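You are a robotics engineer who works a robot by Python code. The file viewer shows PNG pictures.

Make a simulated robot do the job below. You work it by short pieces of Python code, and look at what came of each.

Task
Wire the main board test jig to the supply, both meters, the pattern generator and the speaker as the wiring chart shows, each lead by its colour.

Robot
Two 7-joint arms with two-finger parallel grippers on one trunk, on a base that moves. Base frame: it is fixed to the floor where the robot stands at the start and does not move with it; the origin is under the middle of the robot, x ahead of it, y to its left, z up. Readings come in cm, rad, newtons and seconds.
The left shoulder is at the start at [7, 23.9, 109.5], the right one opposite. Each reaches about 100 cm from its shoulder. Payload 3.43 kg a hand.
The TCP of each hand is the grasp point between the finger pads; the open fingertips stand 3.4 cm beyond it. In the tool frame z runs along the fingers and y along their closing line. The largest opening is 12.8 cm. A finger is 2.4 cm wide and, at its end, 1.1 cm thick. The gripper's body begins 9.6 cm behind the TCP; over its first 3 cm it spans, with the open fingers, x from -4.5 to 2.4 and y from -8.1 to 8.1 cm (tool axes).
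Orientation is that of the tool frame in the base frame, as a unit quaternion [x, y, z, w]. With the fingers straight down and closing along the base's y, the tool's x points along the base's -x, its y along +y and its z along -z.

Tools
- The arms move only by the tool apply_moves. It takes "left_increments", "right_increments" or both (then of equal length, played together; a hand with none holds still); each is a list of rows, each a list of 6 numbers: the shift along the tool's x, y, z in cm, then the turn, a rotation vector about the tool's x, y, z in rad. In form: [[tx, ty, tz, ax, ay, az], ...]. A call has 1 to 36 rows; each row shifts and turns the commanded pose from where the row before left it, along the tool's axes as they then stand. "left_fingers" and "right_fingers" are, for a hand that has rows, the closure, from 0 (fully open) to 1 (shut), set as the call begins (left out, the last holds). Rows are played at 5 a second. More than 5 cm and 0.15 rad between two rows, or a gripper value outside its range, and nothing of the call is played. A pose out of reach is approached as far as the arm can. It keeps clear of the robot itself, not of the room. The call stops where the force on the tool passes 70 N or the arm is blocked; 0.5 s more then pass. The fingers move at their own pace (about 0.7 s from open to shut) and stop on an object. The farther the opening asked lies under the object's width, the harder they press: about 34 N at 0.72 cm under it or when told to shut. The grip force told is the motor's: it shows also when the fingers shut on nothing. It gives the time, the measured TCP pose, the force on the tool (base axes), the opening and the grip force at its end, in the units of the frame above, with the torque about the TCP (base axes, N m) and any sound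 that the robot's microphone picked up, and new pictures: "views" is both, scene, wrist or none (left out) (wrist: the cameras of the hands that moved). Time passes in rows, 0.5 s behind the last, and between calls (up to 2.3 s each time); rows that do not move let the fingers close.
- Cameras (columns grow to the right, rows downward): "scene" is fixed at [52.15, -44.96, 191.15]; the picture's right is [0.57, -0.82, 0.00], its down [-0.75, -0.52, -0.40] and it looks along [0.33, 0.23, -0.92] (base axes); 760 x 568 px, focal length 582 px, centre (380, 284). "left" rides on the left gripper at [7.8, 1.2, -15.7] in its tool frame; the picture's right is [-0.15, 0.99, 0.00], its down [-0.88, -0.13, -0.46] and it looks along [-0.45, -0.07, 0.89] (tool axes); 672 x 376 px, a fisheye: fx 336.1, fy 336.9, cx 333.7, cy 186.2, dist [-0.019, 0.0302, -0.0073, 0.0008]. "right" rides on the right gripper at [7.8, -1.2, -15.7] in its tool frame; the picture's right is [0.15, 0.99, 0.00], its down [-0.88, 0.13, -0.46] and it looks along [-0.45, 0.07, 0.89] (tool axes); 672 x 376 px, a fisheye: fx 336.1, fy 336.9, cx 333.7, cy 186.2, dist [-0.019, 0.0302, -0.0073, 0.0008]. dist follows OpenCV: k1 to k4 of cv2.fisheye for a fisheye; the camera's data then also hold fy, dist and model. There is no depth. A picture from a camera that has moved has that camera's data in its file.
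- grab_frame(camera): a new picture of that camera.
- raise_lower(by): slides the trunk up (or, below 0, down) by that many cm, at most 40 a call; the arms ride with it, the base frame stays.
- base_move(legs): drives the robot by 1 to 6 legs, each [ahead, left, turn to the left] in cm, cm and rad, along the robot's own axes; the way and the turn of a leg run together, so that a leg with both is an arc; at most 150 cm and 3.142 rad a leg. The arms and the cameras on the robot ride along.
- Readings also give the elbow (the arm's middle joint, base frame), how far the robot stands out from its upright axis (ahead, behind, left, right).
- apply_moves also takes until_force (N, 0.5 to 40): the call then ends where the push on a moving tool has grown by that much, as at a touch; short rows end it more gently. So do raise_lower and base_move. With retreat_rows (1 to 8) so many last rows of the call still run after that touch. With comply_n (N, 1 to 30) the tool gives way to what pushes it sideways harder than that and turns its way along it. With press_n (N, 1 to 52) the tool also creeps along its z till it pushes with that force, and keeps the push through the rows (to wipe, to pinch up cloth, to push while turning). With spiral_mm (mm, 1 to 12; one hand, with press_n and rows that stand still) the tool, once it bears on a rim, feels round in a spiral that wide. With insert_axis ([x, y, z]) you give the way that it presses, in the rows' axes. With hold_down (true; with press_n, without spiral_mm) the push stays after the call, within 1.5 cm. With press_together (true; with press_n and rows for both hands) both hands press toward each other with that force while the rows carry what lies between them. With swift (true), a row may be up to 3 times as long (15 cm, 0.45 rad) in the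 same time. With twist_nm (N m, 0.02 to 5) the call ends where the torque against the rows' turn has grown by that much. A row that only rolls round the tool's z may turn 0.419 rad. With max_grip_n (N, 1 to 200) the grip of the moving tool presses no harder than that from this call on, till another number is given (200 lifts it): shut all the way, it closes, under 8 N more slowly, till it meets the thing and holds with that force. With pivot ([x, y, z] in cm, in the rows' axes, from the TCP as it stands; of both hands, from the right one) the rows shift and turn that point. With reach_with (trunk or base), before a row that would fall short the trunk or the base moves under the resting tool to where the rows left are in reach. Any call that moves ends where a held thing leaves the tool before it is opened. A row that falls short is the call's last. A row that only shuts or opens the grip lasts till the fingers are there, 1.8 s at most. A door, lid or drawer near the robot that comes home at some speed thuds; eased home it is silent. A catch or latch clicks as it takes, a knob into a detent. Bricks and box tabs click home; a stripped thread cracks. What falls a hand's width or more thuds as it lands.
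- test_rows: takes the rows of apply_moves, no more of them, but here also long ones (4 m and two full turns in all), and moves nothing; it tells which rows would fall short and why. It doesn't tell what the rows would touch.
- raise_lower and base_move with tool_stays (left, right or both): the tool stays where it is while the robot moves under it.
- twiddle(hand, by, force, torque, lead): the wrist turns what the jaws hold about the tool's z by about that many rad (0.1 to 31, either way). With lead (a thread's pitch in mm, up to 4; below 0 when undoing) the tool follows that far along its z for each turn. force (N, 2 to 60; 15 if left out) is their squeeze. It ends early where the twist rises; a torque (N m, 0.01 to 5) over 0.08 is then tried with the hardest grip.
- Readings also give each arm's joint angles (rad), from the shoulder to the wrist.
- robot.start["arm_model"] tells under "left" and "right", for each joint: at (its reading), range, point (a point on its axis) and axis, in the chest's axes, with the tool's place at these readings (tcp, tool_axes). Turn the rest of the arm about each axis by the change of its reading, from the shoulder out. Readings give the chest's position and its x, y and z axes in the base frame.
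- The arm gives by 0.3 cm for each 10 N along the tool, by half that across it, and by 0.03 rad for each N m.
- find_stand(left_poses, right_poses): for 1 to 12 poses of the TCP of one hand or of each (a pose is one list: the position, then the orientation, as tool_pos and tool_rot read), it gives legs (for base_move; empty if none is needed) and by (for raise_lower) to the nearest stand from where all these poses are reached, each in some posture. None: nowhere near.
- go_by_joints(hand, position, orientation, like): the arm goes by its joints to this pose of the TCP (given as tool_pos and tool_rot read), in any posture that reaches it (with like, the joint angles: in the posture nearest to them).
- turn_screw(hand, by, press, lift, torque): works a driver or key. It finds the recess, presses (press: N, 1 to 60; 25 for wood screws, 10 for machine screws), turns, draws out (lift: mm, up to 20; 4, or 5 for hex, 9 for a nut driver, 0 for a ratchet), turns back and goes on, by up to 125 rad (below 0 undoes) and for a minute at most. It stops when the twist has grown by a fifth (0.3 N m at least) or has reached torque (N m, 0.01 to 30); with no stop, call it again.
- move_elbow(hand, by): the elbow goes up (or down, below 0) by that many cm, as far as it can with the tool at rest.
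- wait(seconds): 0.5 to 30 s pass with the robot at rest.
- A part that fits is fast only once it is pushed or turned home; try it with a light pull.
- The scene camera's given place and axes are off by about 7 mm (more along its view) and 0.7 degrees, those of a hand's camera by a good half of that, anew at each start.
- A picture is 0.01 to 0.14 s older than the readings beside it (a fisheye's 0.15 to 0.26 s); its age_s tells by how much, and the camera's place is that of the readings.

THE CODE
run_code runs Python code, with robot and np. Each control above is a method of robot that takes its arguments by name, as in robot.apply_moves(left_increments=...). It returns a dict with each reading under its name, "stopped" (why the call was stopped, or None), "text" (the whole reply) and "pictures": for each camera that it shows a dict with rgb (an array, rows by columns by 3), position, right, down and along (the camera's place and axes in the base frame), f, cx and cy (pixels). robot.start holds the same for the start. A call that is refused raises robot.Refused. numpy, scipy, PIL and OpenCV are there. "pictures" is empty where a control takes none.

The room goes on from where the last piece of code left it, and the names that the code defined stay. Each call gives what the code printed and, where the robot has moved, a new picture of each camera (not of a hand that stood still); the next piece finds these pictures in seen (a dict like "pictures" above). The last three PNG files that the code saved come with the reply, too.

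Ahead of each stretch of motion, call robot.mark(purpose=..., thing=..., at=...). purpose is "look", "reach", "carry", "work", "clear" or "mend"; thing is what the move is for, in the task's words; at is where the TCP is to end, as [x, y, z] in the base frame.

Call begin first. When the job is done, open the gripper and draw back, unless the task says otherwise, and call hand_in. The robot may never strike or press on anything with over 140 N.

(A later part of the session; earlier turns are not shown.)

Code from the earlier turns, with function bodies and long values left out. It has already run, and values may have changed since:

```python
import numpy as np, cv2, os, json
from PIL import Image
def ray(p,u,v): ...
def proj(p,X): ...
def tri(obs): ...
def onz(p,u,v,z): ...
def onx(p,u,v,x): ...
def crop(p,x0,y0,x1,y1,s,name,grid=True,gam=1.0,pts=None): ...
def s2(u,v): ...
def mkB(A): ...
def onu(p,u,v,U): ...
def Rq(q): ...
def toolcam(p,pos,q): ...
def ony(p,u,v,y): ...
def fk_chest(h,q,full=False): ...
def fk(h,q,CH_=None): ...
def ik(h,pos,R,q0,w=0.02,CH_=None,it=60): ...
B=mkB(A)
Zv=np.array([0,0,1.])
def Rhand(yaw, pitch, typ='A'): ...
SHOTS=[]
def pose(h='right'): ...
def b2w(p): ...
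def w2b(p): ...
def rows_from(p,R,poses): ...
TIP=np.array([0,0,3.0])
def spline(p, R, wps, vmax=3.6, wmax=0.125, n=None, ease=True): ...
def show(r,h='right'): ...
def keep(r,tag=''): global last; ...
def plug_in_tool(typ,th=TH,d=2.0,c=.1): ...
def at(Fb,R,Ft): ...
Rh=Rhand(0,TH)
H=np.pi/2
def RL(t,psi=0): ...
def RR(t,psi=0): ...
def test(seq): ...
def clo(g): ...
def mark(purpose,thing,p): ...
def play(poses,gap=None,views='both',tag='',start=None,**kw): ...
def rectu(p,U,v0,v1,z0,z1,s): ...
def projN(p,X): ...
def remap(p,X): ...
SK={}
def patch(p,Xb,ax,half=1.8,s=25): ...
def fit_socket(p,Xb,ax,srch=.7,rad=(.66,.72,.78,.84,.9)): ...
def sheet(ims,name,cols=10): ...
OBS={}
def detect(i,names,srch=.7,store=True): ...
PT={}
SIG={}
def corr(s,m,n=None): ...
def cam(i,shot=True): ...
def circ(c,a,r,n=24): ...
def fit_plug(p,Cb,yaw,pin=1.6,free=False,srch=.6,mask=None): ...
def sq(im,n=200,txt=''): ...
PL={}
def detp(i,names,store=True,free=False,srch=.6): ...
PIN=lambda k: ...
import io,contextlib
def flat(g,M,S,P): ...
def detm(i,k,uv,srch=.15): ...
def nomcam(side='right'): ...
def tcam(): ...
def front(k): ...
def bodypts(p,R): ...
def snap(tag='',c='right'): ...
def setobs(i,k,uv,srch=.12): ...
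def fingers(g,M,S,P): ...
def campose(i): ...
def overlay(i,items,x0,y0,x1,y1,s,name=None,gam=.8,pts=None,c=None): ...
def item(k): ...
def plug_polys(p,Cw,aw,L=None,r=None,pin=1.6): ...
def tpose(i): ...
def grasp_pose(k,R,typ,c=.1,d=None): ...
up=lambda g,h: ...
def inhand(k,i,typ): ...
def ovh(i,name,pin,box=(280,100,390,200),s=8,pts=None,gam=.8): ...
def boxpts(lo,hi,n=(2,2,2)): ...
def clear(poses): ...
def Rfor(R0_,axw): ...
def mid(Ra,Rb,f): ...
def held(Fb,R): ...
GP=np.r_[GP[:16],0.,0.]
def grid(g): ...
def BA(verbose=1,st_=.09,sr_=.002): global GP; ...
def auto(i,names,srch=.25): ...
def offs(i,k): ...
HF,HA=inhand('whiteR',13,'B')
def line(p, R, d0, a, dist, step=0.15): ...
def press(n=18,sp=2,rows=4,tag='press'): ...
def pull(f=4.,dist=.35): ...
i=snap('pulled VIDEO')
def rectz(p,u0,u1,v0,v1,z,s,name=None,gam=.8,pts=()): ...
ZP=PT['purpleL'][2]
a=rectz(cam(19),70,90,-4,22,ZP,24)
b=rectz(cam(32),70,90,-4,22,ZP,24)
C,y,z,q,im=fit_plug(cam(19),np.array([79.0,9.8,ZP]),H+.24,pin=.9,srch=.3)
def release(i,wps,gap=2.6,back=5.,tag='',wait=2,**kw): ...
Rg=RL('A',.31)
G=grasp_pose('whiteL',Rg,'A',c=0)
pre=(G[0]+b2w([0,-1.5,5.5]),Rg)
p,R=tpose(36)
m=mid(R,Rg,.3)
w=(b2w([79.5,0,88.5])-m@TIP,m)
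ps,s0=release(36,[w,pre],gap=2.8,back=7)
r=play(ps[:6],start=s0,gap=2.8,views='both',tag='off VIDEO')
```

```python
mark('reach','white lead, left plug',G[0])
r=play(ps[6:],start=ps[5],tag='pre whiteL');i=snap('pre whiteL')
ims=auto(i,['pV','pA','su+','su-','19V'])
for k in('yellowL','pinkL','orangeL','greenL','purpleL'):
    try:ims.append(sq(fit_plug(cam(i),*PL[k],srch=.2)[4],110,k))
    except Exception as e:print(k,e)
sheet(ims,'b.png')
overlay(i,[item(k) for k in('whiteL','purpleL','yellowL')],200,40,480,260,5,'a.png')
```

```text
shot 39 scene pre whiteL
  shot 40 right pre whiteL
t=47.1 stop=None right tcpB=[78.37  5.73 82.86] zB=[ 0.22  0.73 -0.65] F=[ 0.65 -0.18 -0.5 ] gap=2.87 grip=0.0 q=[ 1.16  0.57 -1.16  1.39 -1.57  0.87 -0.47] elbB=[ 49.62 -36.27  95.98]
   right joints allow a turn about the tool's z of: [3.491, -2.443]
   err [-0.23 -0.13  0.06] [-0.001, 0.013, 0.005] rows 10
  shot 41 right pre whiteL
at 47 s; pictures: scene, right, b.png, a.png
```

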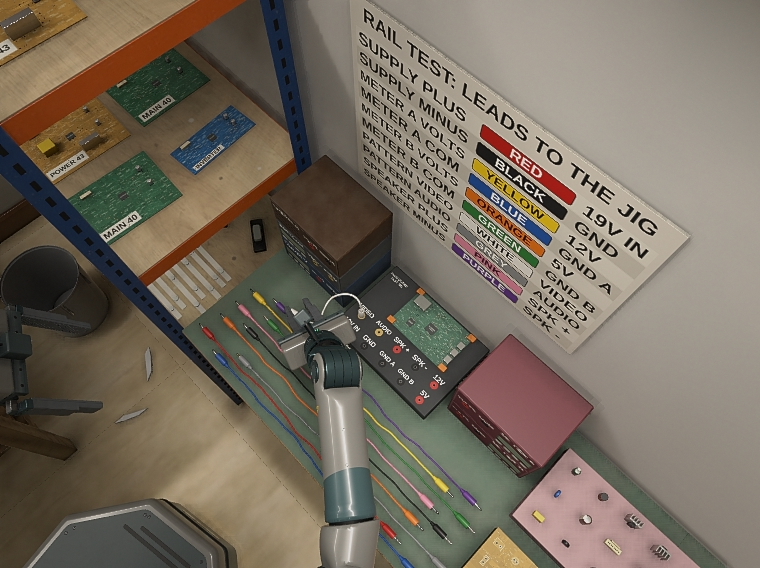

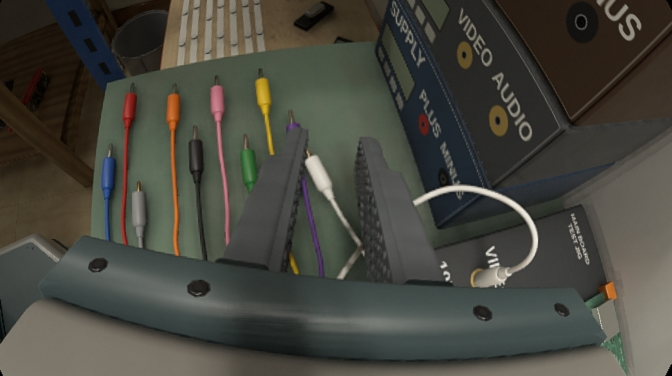

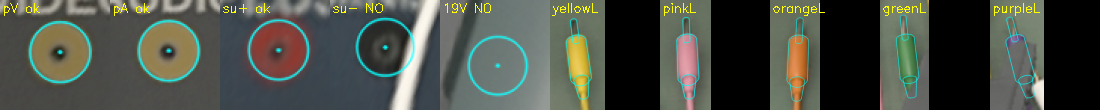

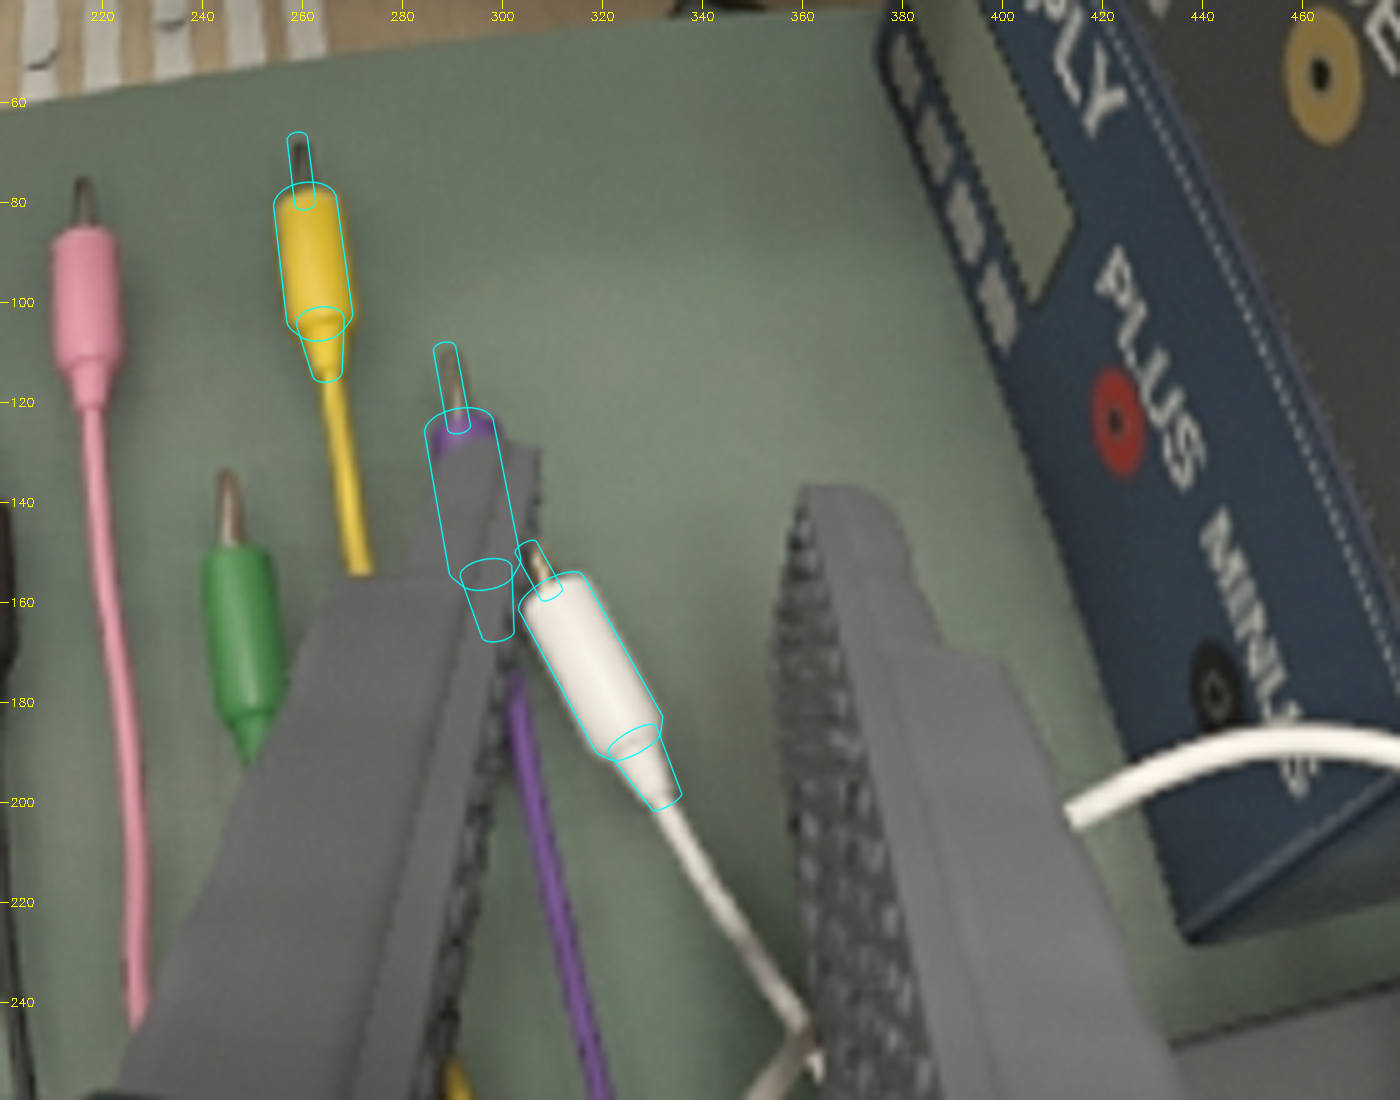

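```python
with contextlib.redirect_stdout(io.StringIO()):ims=detp(41,['yellowL','pinkL','orangeL','greenL','blackL','redL','blueL'],srch=.15)
OBS[(41,'greyL')]=np.array([139.,203.]);SIG[(41,'greyL')]=1.
ims.append(sq(setobs(41,'sp-',(581.5,22))));sheet([cv2.resize(x,(140,140)) for x in ims],'b.png')
BA()
for k in PT:
    if k not in('whiteL',):PL[k][0]=PT[k].copy()
ZP=PT['purpleL'][2];ZB=ZP-.57;print(ZP)
C,y,z,q,im=fit_plug(cam(41),np.array([79.0,9.7,ZP]),H+.27,pin=.9,srch=.2);print(C,y);PL['whiteL']=[C,y]
p,R=tpose(41);G=grasp_pose('whiteL',Rg,'A',c=0);l=Rg[:,1]*np.sign(w2b(Rg[:,1])[0]);print(w2b(l),w2b(G[0]))
off=lambda s,h:(G[0]+l*s+Zv*h,Rg)
ps=spline(p,R,[off(.33,2.),off(.33,.6)],vmax=1.5,ease=False)+[off(.85,.55),off(1.33,.5)]+[off(1.33,h) for h in np.arange(.3,-.5,-.1)]
r=play(ps,start=(p,R),until_force=4.,tag='touch whiteL');i=snap('touch whiteL')
crop(SHOTS[i],250,80,420,240,6,'a.png')
```

```text
41 sp- [581.23  22.86] [ 0.   -0.14 -0.02] 0.786
cost 45.1 469 GP [ 83.859  -1.152  77.011   4.201   5.211  -0.008  87.099  10.954  78.385   7.229   4.615 -29.49   77.865   8.491   4.642   0.053  -0.534   0.01 ] right [ 0.135  0.231  1.035 -0.003  0.003  0.004]
  2 rms 0.31 [-0.004 -0.01   0.013 -0.    -0.     0.001] {'greyL': [1.2, -0.0]}
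  41 rms 1.07 [-0.053 -0.006 -0.073 -0.002  0.001  0.002] {'greyL': [-0.3, 5.1]}
74.62215599297899
[79.03  9.66 74.62] 1.8154880379005345
[ 0.95 -0.31  0.  ] [78.6   7.38 77.16]
  shot 42 scene touch whiteL
  shot 43 right touch whiteL
t=51.3 stop=stopped in row 11 (right hand): the force on the tool changed by as much as was asked; the commanded pose now lies on the row's line, as far along as the tool got right tcpB=[80.03  6.92 77.36] zB=[ 0.24  0.73 -0.64] F=[ 0.6  -1.01  3.  ] gap=2.86 grip=0.0 q=[ 1.11  0.51 -1.17  1.25 -1.58  0.81 -0.58] elbB=[ 49.7  -33.52  93.41]
   right joints allow a turn about the tool's z of: [3.491, -2.269] | stopped in row 11 (right hand): the force on the tool changed by as much as was asked; the commanded pose now lies on the row's line, as far along as the tool got
   err [ 0.16 -0.06  0.6 ] [-0.003, -0.001, -0.003] rows 14
  shot 44 right touch whiteL
at 51 s; pictures: scene, right, b.png, a.png
```

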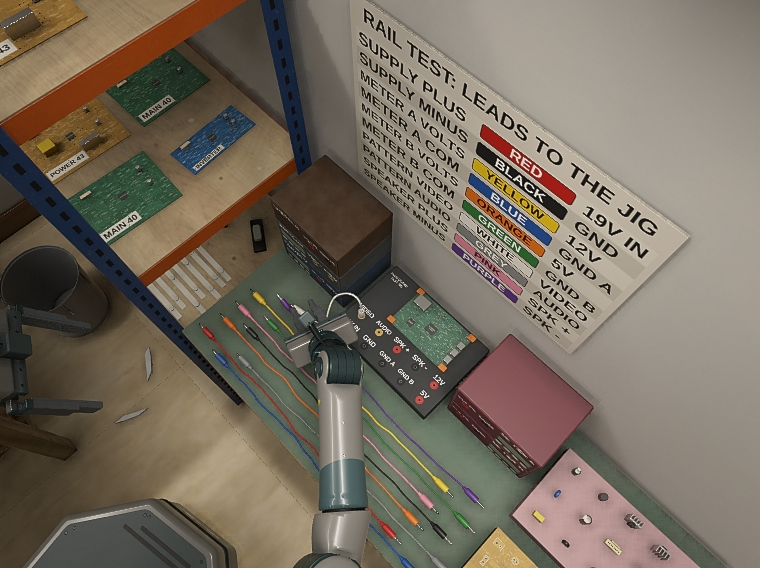

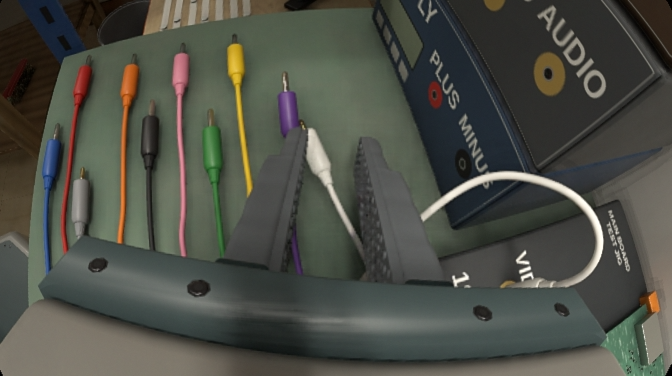

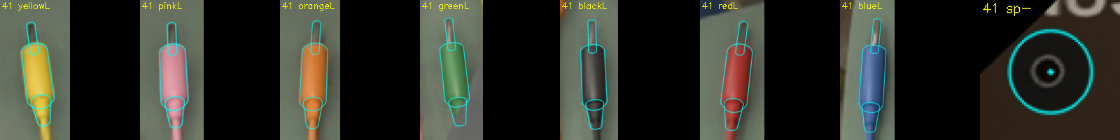

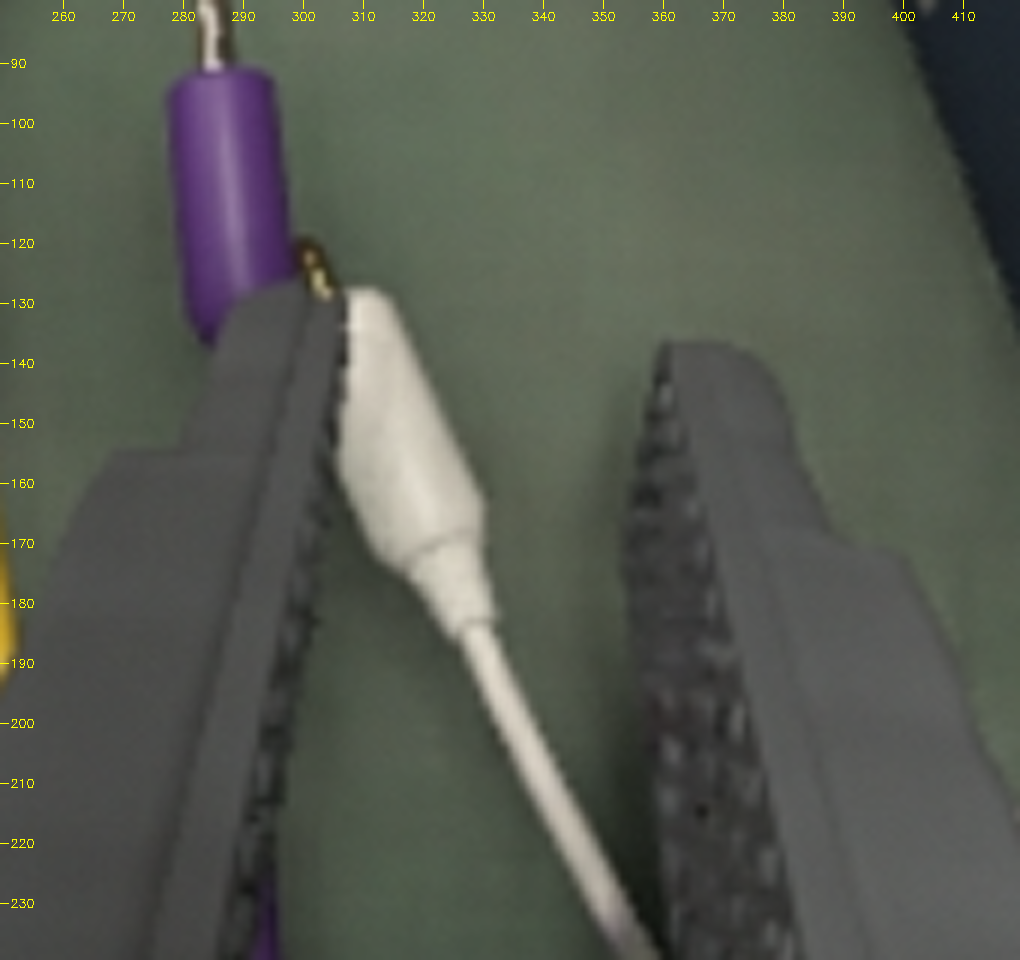

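```python
OBS.pop((41,'greyL'))
with contextlib.redirect_stdout(io.StringIO()):ims=detp(44,['yellowL','pinkL','orangeL','greenL','blackL','blueL'],srch=.15)
ims+=auto(44,['pA','su+','su-']);sheet([cv2.resize(x,(140,140)) for x in ims],'b.png');BA(2)
ZP=PT['purpleL'][2];print(ZP)
for i,s in((13,1),(44,-1)):
    p,R=tpose(i);print(w2b(p),w2b(p+R@[1.2*s,0,3.4]),w2b(campose(i)[0]),w2b(SHOTS[i]['tp']))
```

```text
cost 36.7 491 GP [ 83.848  -1.149  77.021   4.2     5.21   -0.008  87.101  10.978  78.354   7.239   4.623 -29.486  77.873   8.492   4.643   0.044  -0.537   0.009] right [ 0.131  0.239  1.027 -0.003  0.003  0.004]
  0 rms 0.13 None {}
  6 rms 0.13 [ 0.003  0.039  0.109 -0.002 -0.001  0.   ] {}
  7 rms 0.21 [ 0.024 -0.    -0.01   0.     0.001  0.   ] {}
  2 rms 0.23 [-0.004 -0.004  0.012 -0.     0.     0.001] {}
  1 rms 0.13 [-0.03  -0.045 -0.011  0.001 -0.001  0.   ] {}
  10 rms 0.19 [-0.015  0.028 -0.035  0.001  0.001 -0.002] {}
  13 rms 0.13 [ 0.012 -0.041 -0.017  0.    -0.     0.001] {}
  19 rms 0.12 [ 0.079  0.028 -0.051  0.001  0.002 -0.002] {}
  22 rms 0.09 [ 0.028 -0.009  0.06  -0.    -0.001  0.   ] {}
  25 rms 0.07 [-0.02  -0.076  0.035  0.001 -0.001 -0.001] {}
  28 rms 0.07 [-0.08  -0.022  0.047  0.001 -0.001 -0.002] {}
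  31 rms 0.09 [ 0.022 -0.05  -0.053 -0.001  0.001  0.001] {}
  34 rms 0.07 [-0.037  0.063 -0.026  0.     0.    -0.   ] {}
  36 rms 0.06 [-0.025  0.043  0.027 -0.    -0.001  0.001] {}
  41 rms 0.21 [-0.071 -0.024 -0.056 -0.002  0.001  0.003] {}
  44 rms 0.07 [ 0.02   0.015 -0.032 -0.     0.    -0.001] {}
74.6349385173498
[ 81.58 -41.52  77.17] [ 82.28 -43.22  74.07] [ 81.59 -41.55  77.21] [ 81.54 -41.6   77.1 ]
[79.99  6.95 77.36] [80.57  8.68 74.25] [79.98  6.98 77.33] [80.03  6.92 77.36]
at 51 s; pictures: b.png
```

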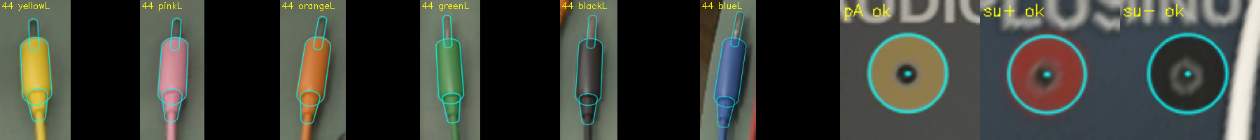

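```python
ZB=ZP-.57
for k in PT:
    if k not in('whiteL',):PL[k][0]=PT[k].copy()
p,R=tpose(44)
r=play([(p-Zv*.1,R)]*3,start=(p,R),gap=0,tag='grip whiteL');i=snap('grip whiteL')
with contextlib.redirect_stdout(io.StringIO()):ims=detp(i,['yellowL','pinkL','orangeL','greenL','blackL','blueL'],srch=.15)
ims+=auto(i,['pA','su+','su-']);BA()
PL['whiteL'][0][2]=ZP;HF,HA=inhand('whiteL',i,'A');print(HF,HA);ovh(i,'a.png',.9)
```

```text
shot 45 scene grip whiteL
  shot 46 right grip whiteL
t=52.3 stop=None right tcpB=[80.05  7.12 77.46] zB=[ 0.24  0.73 -0.64] F=[-1.39 -1.28  5.7 ] gap=0.98 grip=33.8 q=[ 1.11  0.5  -1.16  1.25 -1.57  0.81 -0.59] elbB=[ 49.36 -33.35  93.63]
   right joints allow a turn about the tool's z of: [3.491, -2.269]
   err [0.06 0.17 0.2 ] [0.001, 0.003, 0.001] rows 3
  shot 47 right grip whiteL
cost 37.1 515 GP [ 83.848  -1.147  77.023   4.2     5.21   -0.008  87.103  10.982  78.35    7.24    4.624 -29.485  77.875   8.492   4.643   0.041  -0.535   0.01 ] right [ 0.13   0.238  1.025 -0.004  0.003  0.004]
  47 rms 0.07 [-0.004  0.009 -0.008 -0.001 -0.    -0.   ] {}
[0.16 0.   4.62] [ 0.64 -0.    0.77]
at 52 s; pictures: scene, right, a.png
```

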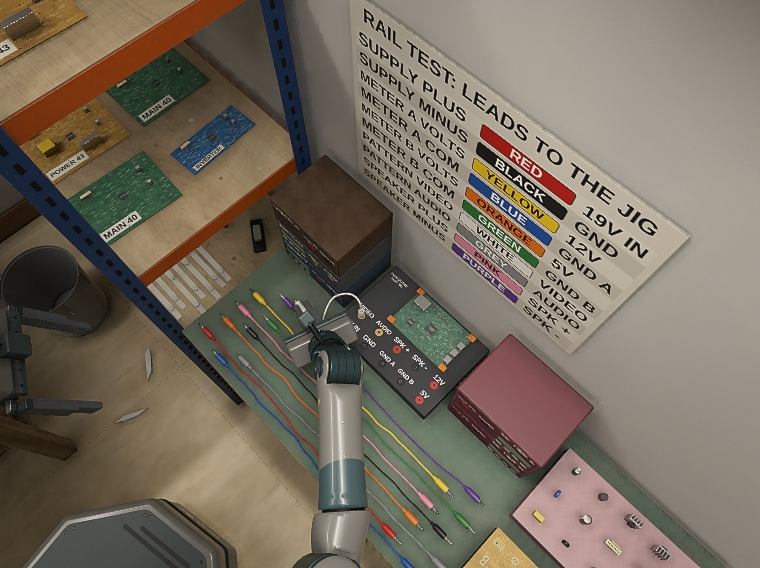

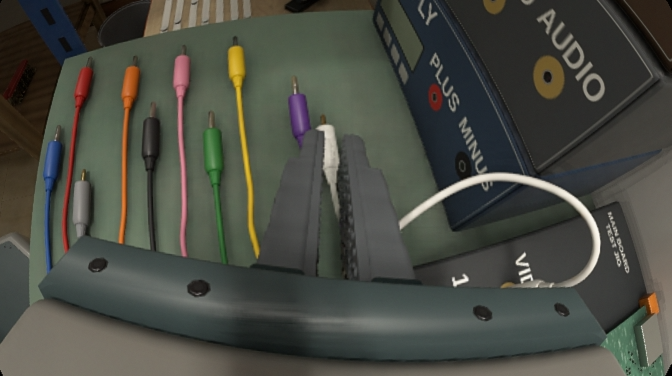

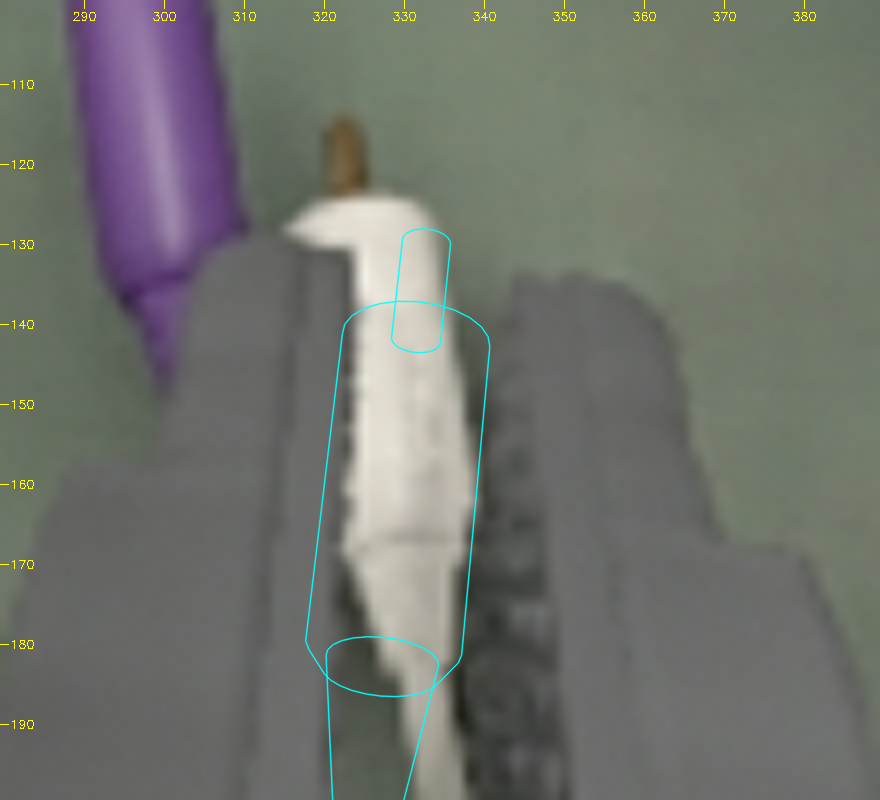

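```python
p,R=tpose(47);cs=[w2b(p+R@[-1.2,y,3.4]) for y in(-1.55,-.5,.5,1.55)];print(cs)
a=rectz(cam(44),74,84,3,17,ZP,45,pts=cs);b=rectz(cam(47),74,84,3,17,ZP,45,pts=cs);Image.fromarray(np.hstack([a,b])).save('a.png')
```

```text
[array([79.07,  9.25, 74.37]), array([80.07,  8.93, 74.38]), array([81.02,  8.62, 74.38]), array([82.02,  8.3 , 74.39])]
at 52 s; pictures: a.png
```

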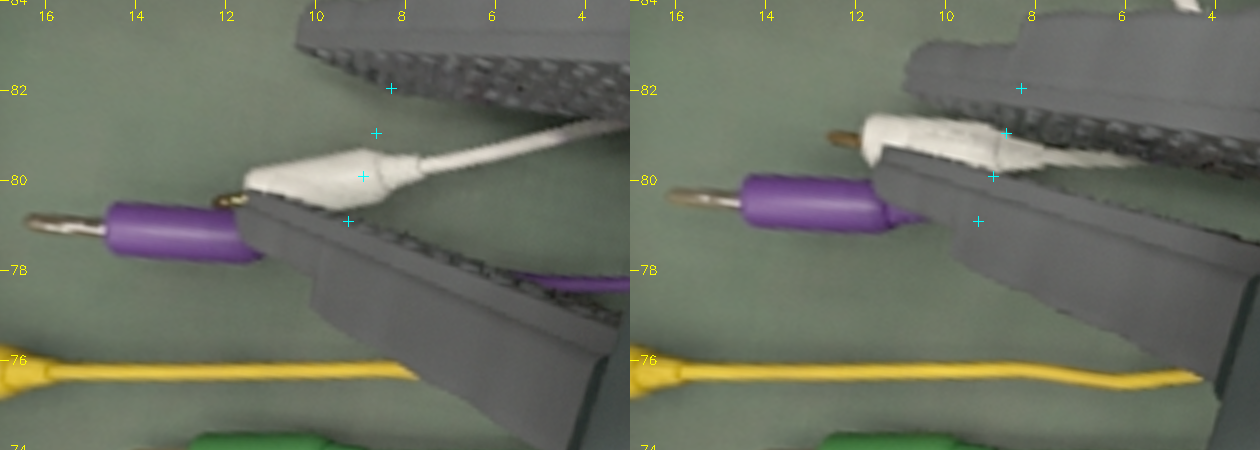

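```python
CA=np.array([-1.2,0,3.4]);CB=np.array([1.2,0,3.4])
def cpose(Pb,R,typ='A'): return (b2w(Pb)-R@(CA if typ=='A' else CB),R)
p,R=tpose(47);R55=RL('A',np.radians(35));R70=RL('A',np.radians(20))
tgt=cpose([82.5,9.3,74.42],R55);print(clear([tgt,cpose([82.8,10.1,74.07],R70)]))
ps=spline(p,R,[(p+Zv*1.1,R),up(tgt,1.1),tgt],vmax=.9,wmax=.1)
mark('mend','white lead, left plug: set down to grip afresh',tgt[0])
r=play(ps,start=(p,R),views='none')
r=play([tgt]*2,start=tgt,gap=2.6,tag='setdown whiteL');i=snap('setdown whiteL')
with contextlib.redirect_stdout(io.StringIO()):ims=detp(i,['yellowL','pinkL','orangeL','greenL','blackL','blueL'],srch=.2)
ims+=auto(i,['pA','su+','su-']);BA();sheet([cv2.resize(x,(140,140)) for x in ims],'b.png')
p,R=tpose(i);cs=[w2b(p+R@[-1.2,y,3.4]) for y in(-2.35,-1.3,1.3,2.35)];print(cs)
rectz(cam(i),75,87,3,17,ZP,50,'a.png',pts=cs)
```

```text
{'jig': (2.2, 0), 'Lstack': (2.3, 1)}
t=53.6 stop=stopped in row 4 (right hand): the held thing left the tool; the commanded pose is now the measured one right tcpB=[80.15  7.2  78.13] zB=[ 0.27  0.71 -0.65] F=[-0.2  -0.04  0.1 ] gap=0.0 grip=24.3 q=[ 1.13  0.52 -1.2   1.29 -1.63  0.78 -0.46] elbB=[ 49.84 -33.59  94.39]
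   right joints allow a turn about the tool's z of: [3.491, -2.443] | stopped in row 4 (right hand): the held thing left the tool; the commanded pose is now the measured one
   err [-1.3  -0.6   0.61] [-0.009, 0.005, 0.246] rows 7
  shot 48 scene setdown whiteL
  shot 49 right setdown whiteL
t=54.5 stop=None right tcpB=[80.09  7.22 78.11] zB=[ 0.27  0.71 -0.65] F=[-0.22 -0.45  0.4 ] gap=2.57 grip=0.0 q=[ 1.13  0.52 -1.2   1.29 -1.63  0.78 -0.47] elbB=[ 49.84 -33.59  94.39]
   right joints allow a turn about the tool's z of: [3.491, -2.443]
   err [-1.35 -0.58  0.59] [-0.006, 0.006, 0.25] rows 2
  shot 50 right setdown whiteL
cost 38.5 539 GP [ 83.842  -1.142  77.04    4.199   5.21   -0.008  87.089  10.972  78.39    7.232   4.618 -29.476  77.895   8.489   4.641   0.044  -0.534   0.009] right [ 0.126  0.249  1.013 -0.003  0.003  0.004]
  50 rms 0.07 [-0.035  0.118  0.043 -0.    -0.    -0.   ] {}
[array([78.51,  9.69, 75.09]), array([79.5 ,  9.32, 75.09]), array([81.93,  8.4 , 75.08]), array([82.91,  8.02, 75.08])]
at 54 s; pictures: scene, right, b.png, a.png
```

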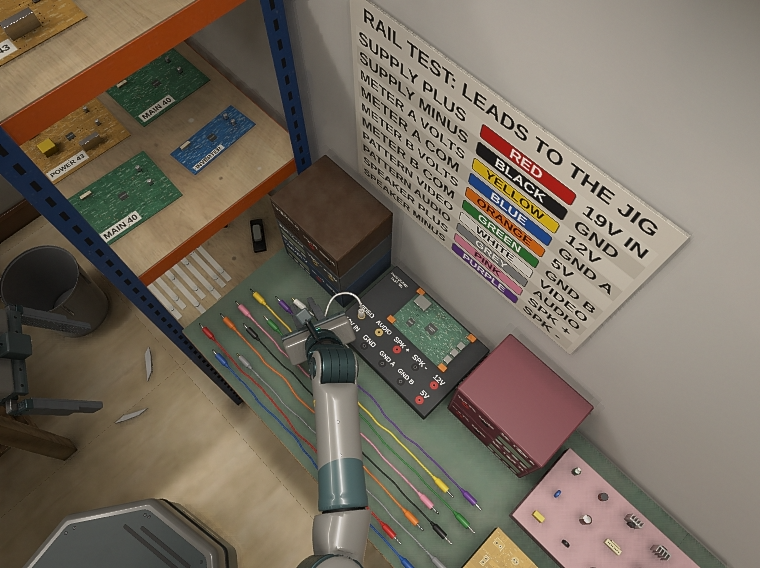

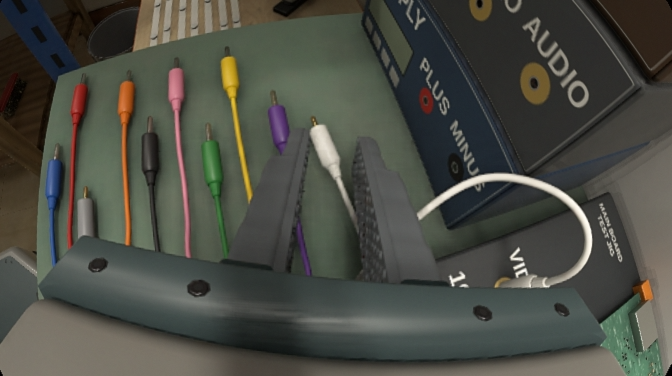

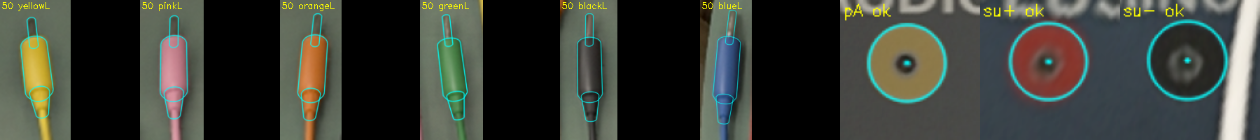

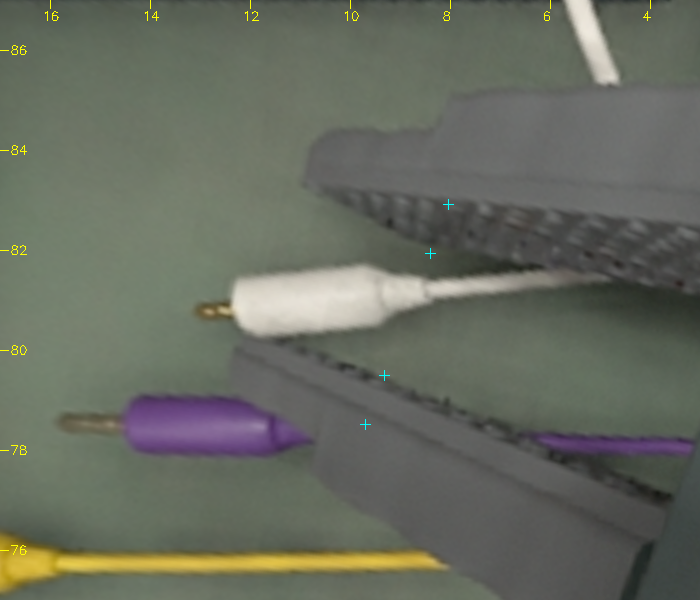

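```python
C,y,z,q,im=fit_plug(cam(50),np.array([81.0,10.95,ZP]),H+.07,pin=.9,srch=.2);print(C,y);PL['whiteL']=[C,y]
Rg=RL('A',np.radians(12));G=grasp_pose('whiteL',Rg,'A',c=0,d=1.8);G=(G[0]+b2w([.08,0,0]),Rg);print(clear([G]),w2b(G[0]+Rg@CA))
p,R=tpose(50)
ps=spline(p,R,[up(G,1.0)],vmax=.7,wmax=.06,ease=False)+[up(G,h) for h in [.7,.45,.3,.2,.1,0,-.1,-.2,-.3]]
mark('mend','white lead, left plug: grip afresh',G[0])
r=play(ps,start=(p,R),gap=2.25,until_force=4.,tag='touch whiteL');i=snap('touch whiteL')
def refl(i,plugs,socks,show_=None):
    with contextlib.redirect_stdout(io.StringIO()):ims=detp(i,plugs,srch=.2)
    ims+=auto(i,socks);BA()
    if show_:sheet([cv2.resize(x,(120,120)) for x in ims],show_,11)
refl(i,['yellowL','pinkL','orangeL','greenL','blackL'],['pA','su+','su-'],'b.png')
p,R=tpose(i);cs=[w2b(p+R@[-1.2,y,3.4]) for y in(-2.2,-1.12,1.12,2.2)];print(cs)
rectz(cam(i),75,87,3,17,ZP,50,'a.png',pts=cs)
```

```text
[80.99 10.69 74.63] 1.675514945721617
{'Lstack': (2.0, 0), 'jig': (2.9, 0)} [81.12 10.25 74.06]
  shot 51 scene touch whiteL
  shot 52 right touch whiteL
t=57.6 stop=stopped in row 12 (right hand): the force on the tool changed by as much as was asked; the commanded pose now lies on the row's line, as far along as the tool got right tcpB=[80.8   8.45 77.08] zB=[ 0.16  0.75 -0.64] F=[-0.44  1.24  1.2 ] gap=2.29 grip=0.0 q=[ 1.13  0.43 -1.14  1.1  -1.44  0.89 -0.81] elbB=[ 50.45 -30.39  93.49]
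   right joints allow a turn about the tool's z of: [3.84, -2.094] | stopped in row 12 (right hand): the force on the tool changed by as much as was asked; the commanded pose now lies on the row's line, as far along as the tool got
   err [ 0.06 -0.01  0.21] [-0.0, -0.0, -0.001] rows 12
  shot 53 right touch whiteL
cost 39.5 561 GP [ 83.826  -1.145  77.06    4.197   5.207  -0.008  87.067  10.955  78.421   7.225   4.613 -29.467  77.917   8.484   4.638   0.046  -0.534   0.01 ] right [ 0.125  0.262  1.005 -0.003  0.003  0.004]
  53 rms 0.07 [ 0.026  0.048  0.08  -0.001  0.001 -0.   ] {}
[array([79.06, 10.75, 74.03]), array([80.12, 10.52, 74.03]), array([82.31, 10.06, 74.03]), array([83.37,  9.84, 74.03])]
at 58 s; pictures: scene, right, b.png, a.png
```

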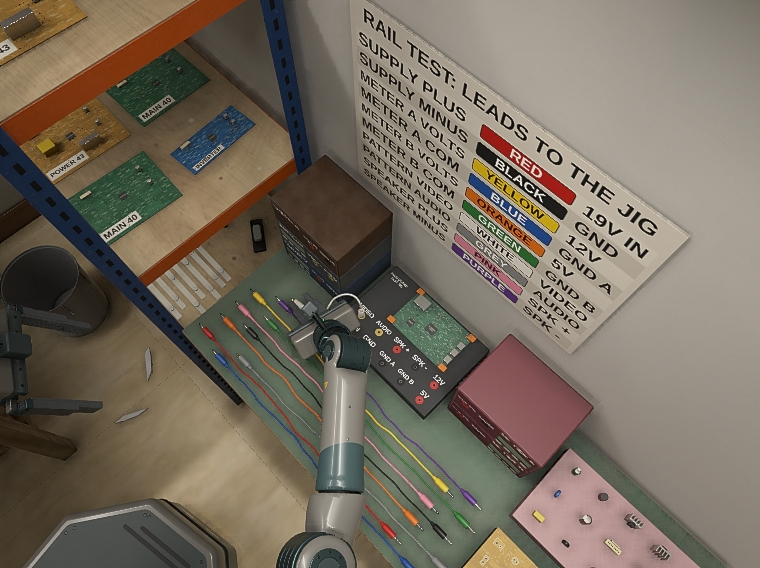

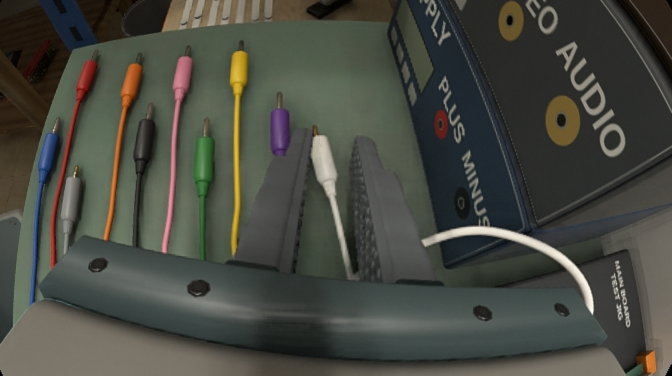

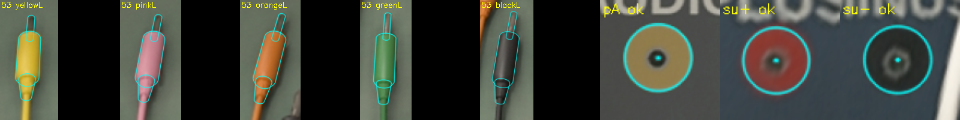

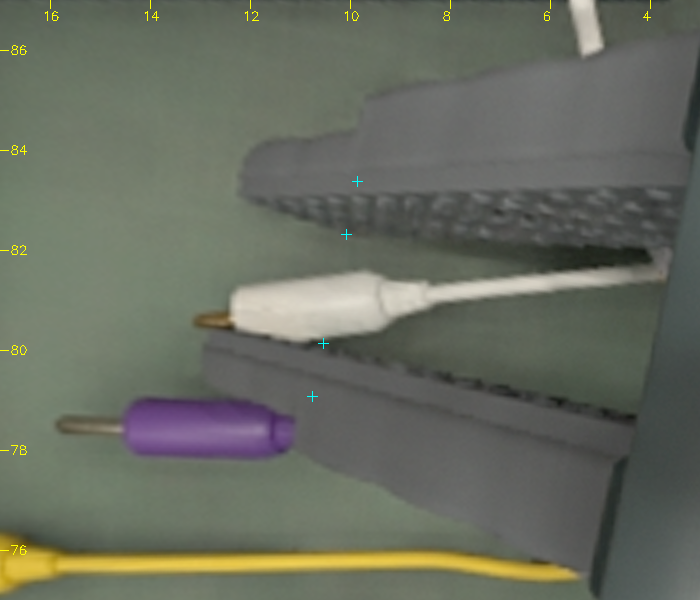

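```python
C,y,z,q,im=fit_plug(cam(53),np.array([80.9,10.75,ZP]),H+.1,pin=.9,srch=.1);print(C,y);PL['whiteL']=[C,y]
p,R=tpose(53)
r=play([(p,R)]*3,start=(p,R),gap=0,tag='grip whiteL');i=snap('grip whiteL')
HF,HA=inhand('whiteL',53,'A');print(HF,HA);ovh(i,'a.png',.9)
```

```text
[80.87 10.69 74.63] 1.635147268964615
  shot 54 scene grip whiteL
  shot 55 right grip whiteL
t=58.5 stop=None right tcpB=[80.93  8.48 77.04] zB=[ 0.16  0.75 -0.64] F=[0.85 0.36 0.9 ] gap=1.04 grip=34.1 q=[ 1.13  0.43 -1.14  1.09 -1.44  0.9  -0.81] elbB=[ 50.45 -30.39  93.49]
   right joints allow a turn about the tool's z of: [3.84, -2.094]
   err [ 0.1  -0.01 -0.09] [-0.002, 0.001, -0.003] rows 3
  shot 56 right grip whiteL
[0.35 0.   4.3 ] [ 0.64 -0.    0.77]
at 59 s; pictures: scene, right, a.png
```

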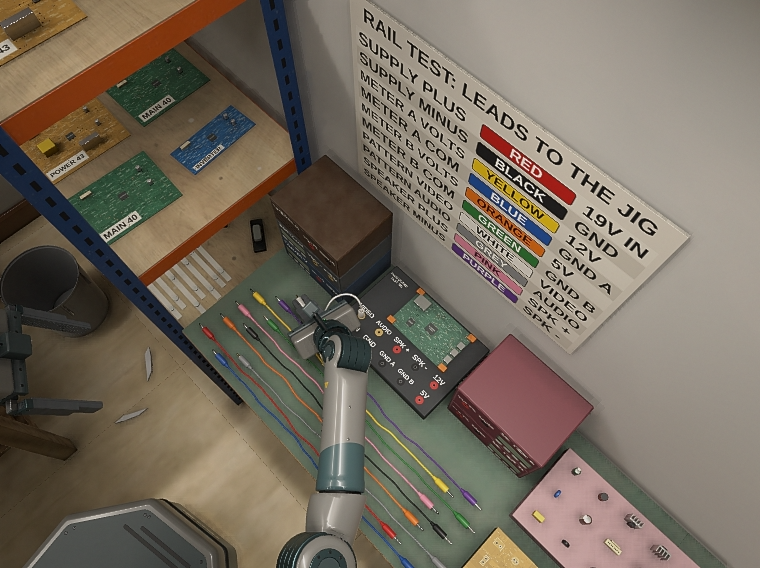

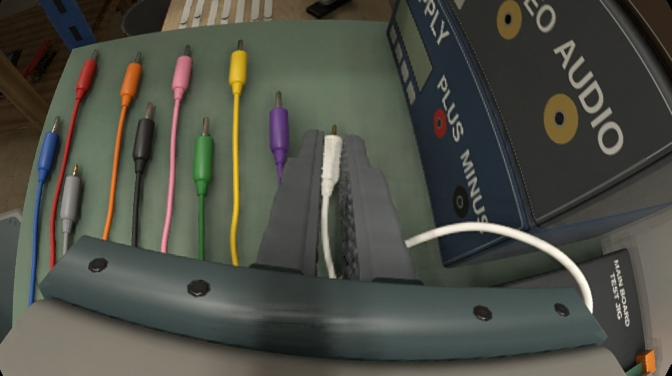

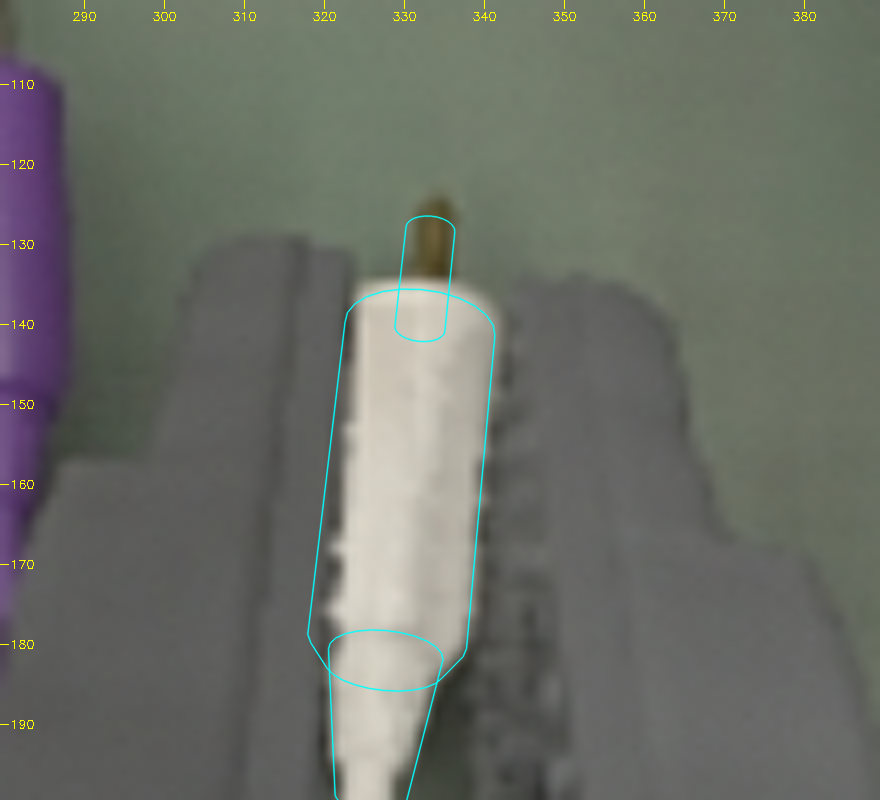

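```python
HF=HF+HA*.08+np.array([0,.04,0])
eu=np.array([np.cos(GP[5]),np.sin(GP[5]),0])
p,R=tpose(53);Rh_=Rfor(Rh,b2w(eu));S=SK['pV'][0];print(S)
wps=[(p+b2w([-.5,0,3]),R),held([80.5,12,82],mid(R,Rh_,.5)),held(S-eu*3.5,mid(R,Rh_,.97)),held(S-eu*1.45,Rh_)]
ps=spline(p,R,wps);print(len(ps),clear(ps),clear([held(S,Rh_)]))
mark('carry','white lead plug to pattern generator VIDEO',held(S,Rh_)[0])
r=play(ps,start=(p,R),tag='at pV');i=snap('at pV')
ims=auto(i,['pA','su+','su-','sp+','sp-','pV','AUDIO','19V']);sheet(ims,'b.png')
ovh(i,'a.png',.9,box=(270,80,400,200),pts=[proj(cam(i),b2w(SK[k][0])) for k in SK])
```

```text
[87.17 10.93 85.65]
14 {'Lstack': (2.0, 0)} {}
  shot 57 scene at pV
  shot 58 right at pV
t=61.8 stop=None right tcpB=[81.95 11.05 88.24] zB=[ 0.77 -0.01 -0.64] F=[ 0.25 -0.77 -0.6 ] gap=1.04 grip=33.9 q=[ 1.34  0.23 -1.38  1.44 -2.68  1.48  1.35] elbB=[ 53.35 -20.87 100.95]
   right joints allow a turn about the tool's z of: [1.745, -5.061]
   err [-0.16  0.04  0.1 ] [-0.003, -0.004, 0.003] rows 14
  shot 59 right at pV
at 62 s; pictures: scene, right, b.png, a.png
```

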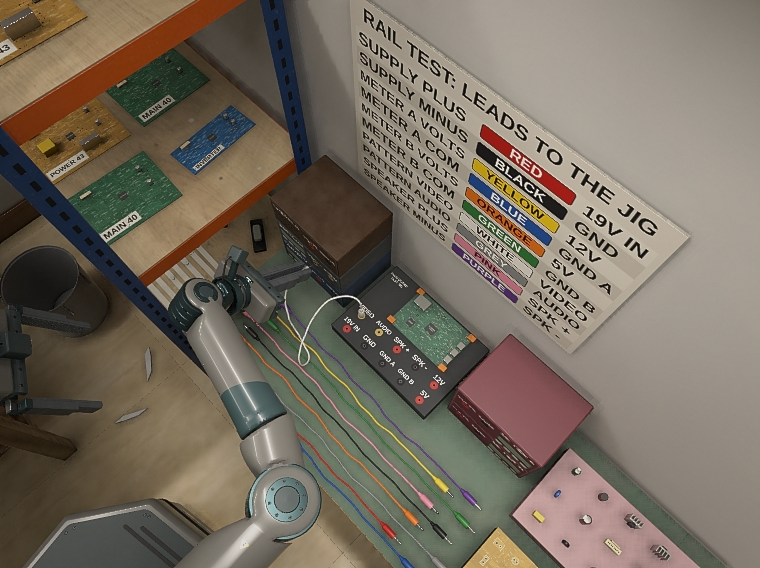

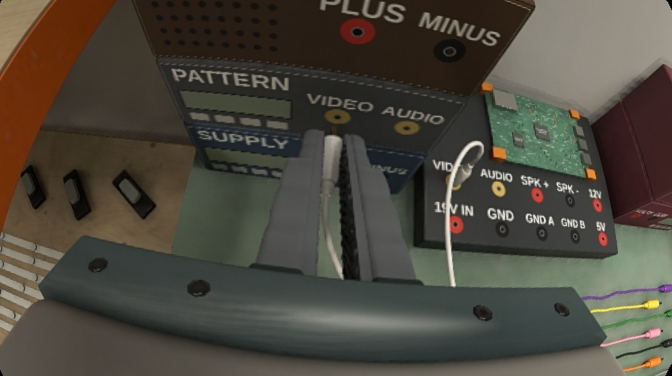

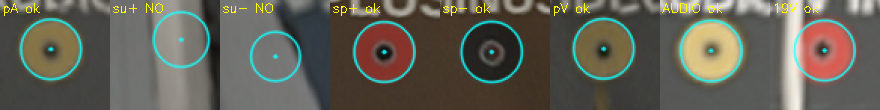

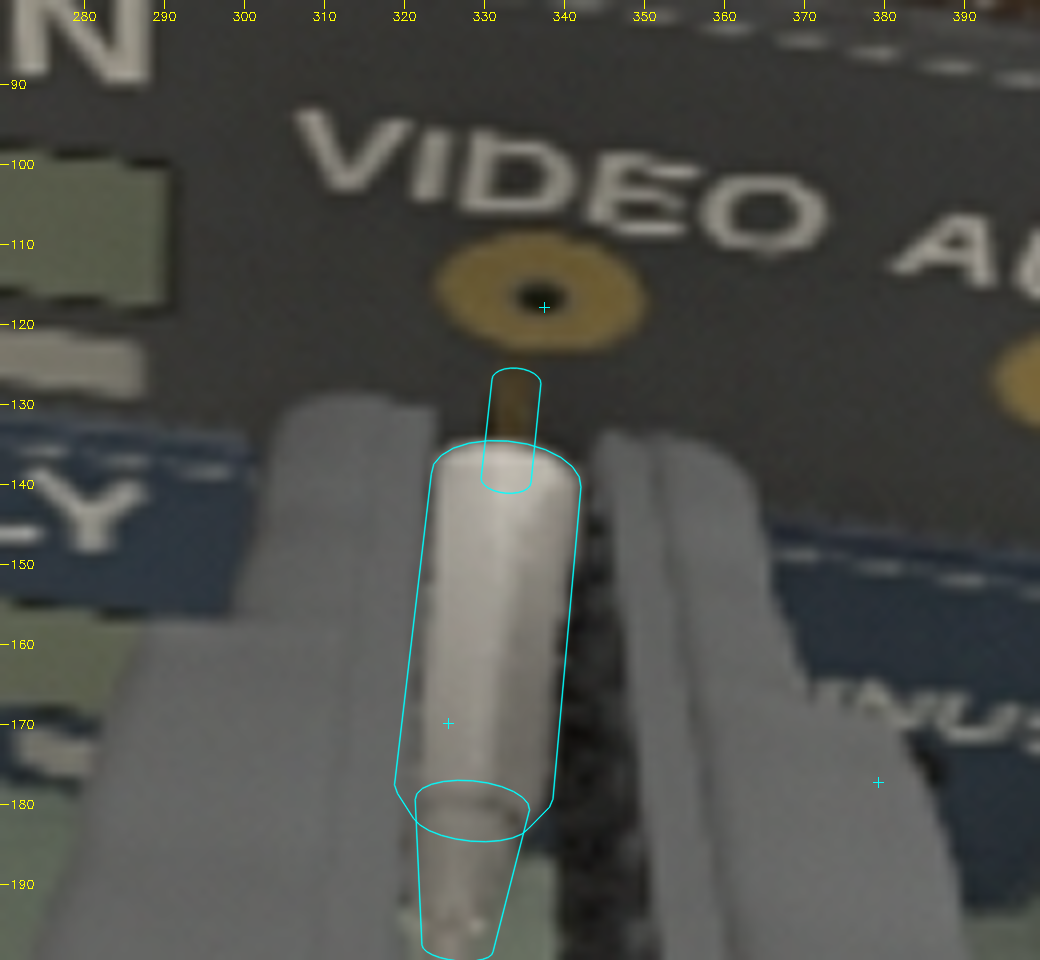

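```python
OBS.pop((59,'19V'));ims=auto(59,['SPK+','12V','5V','GND','GNDA','GNDB','SPK-']);sheet(ims,'b.png');BA()
def rehand(k,i,typ,fw=0,dy=0):
    global HF,HA
    HF,HA=inhand(k,i,typ);HF=HF+HA*fw+np.array([0,dy,0]);print('HF',HF,HA)
print(PT['purpleL'][2]);PL['whiteL'][0][2]=PT['purpleL'][2]
rehand('whiteL',53,'A',.08,.04);offs(59,'pV');ovh(59,'a.png',.9,box=(300,100,370,200),pts=[proj(cam(59),b2w(SK['pV'][0]))])
```

```text
cost 41.7 591 GP [ 83.826  -1.142  77.072   4.196   5.207  -0.008  87.055  10.932  78.456   7.217   4.601 -29.457  77.931   8.481   4.635   0.05   -0.526   0.009] right [ 0.118  0.265  0.993 -0.004  0.004  0.004]
  59 rms 0.09 [ 0.017  0.097 -0.065 -0.001  0.001 -0.   ] {}
74.69649179496611
HF [0.44 0.04 4.32] [ 0.64 -0.    0.77]
front [85.36 11.04 85.78] axis [1.0, -0.004, 0.002] dist along 1.79 lateral need [-0.   -0.13 -0.11]
at 62 s; pictures: b.png, a.png
```

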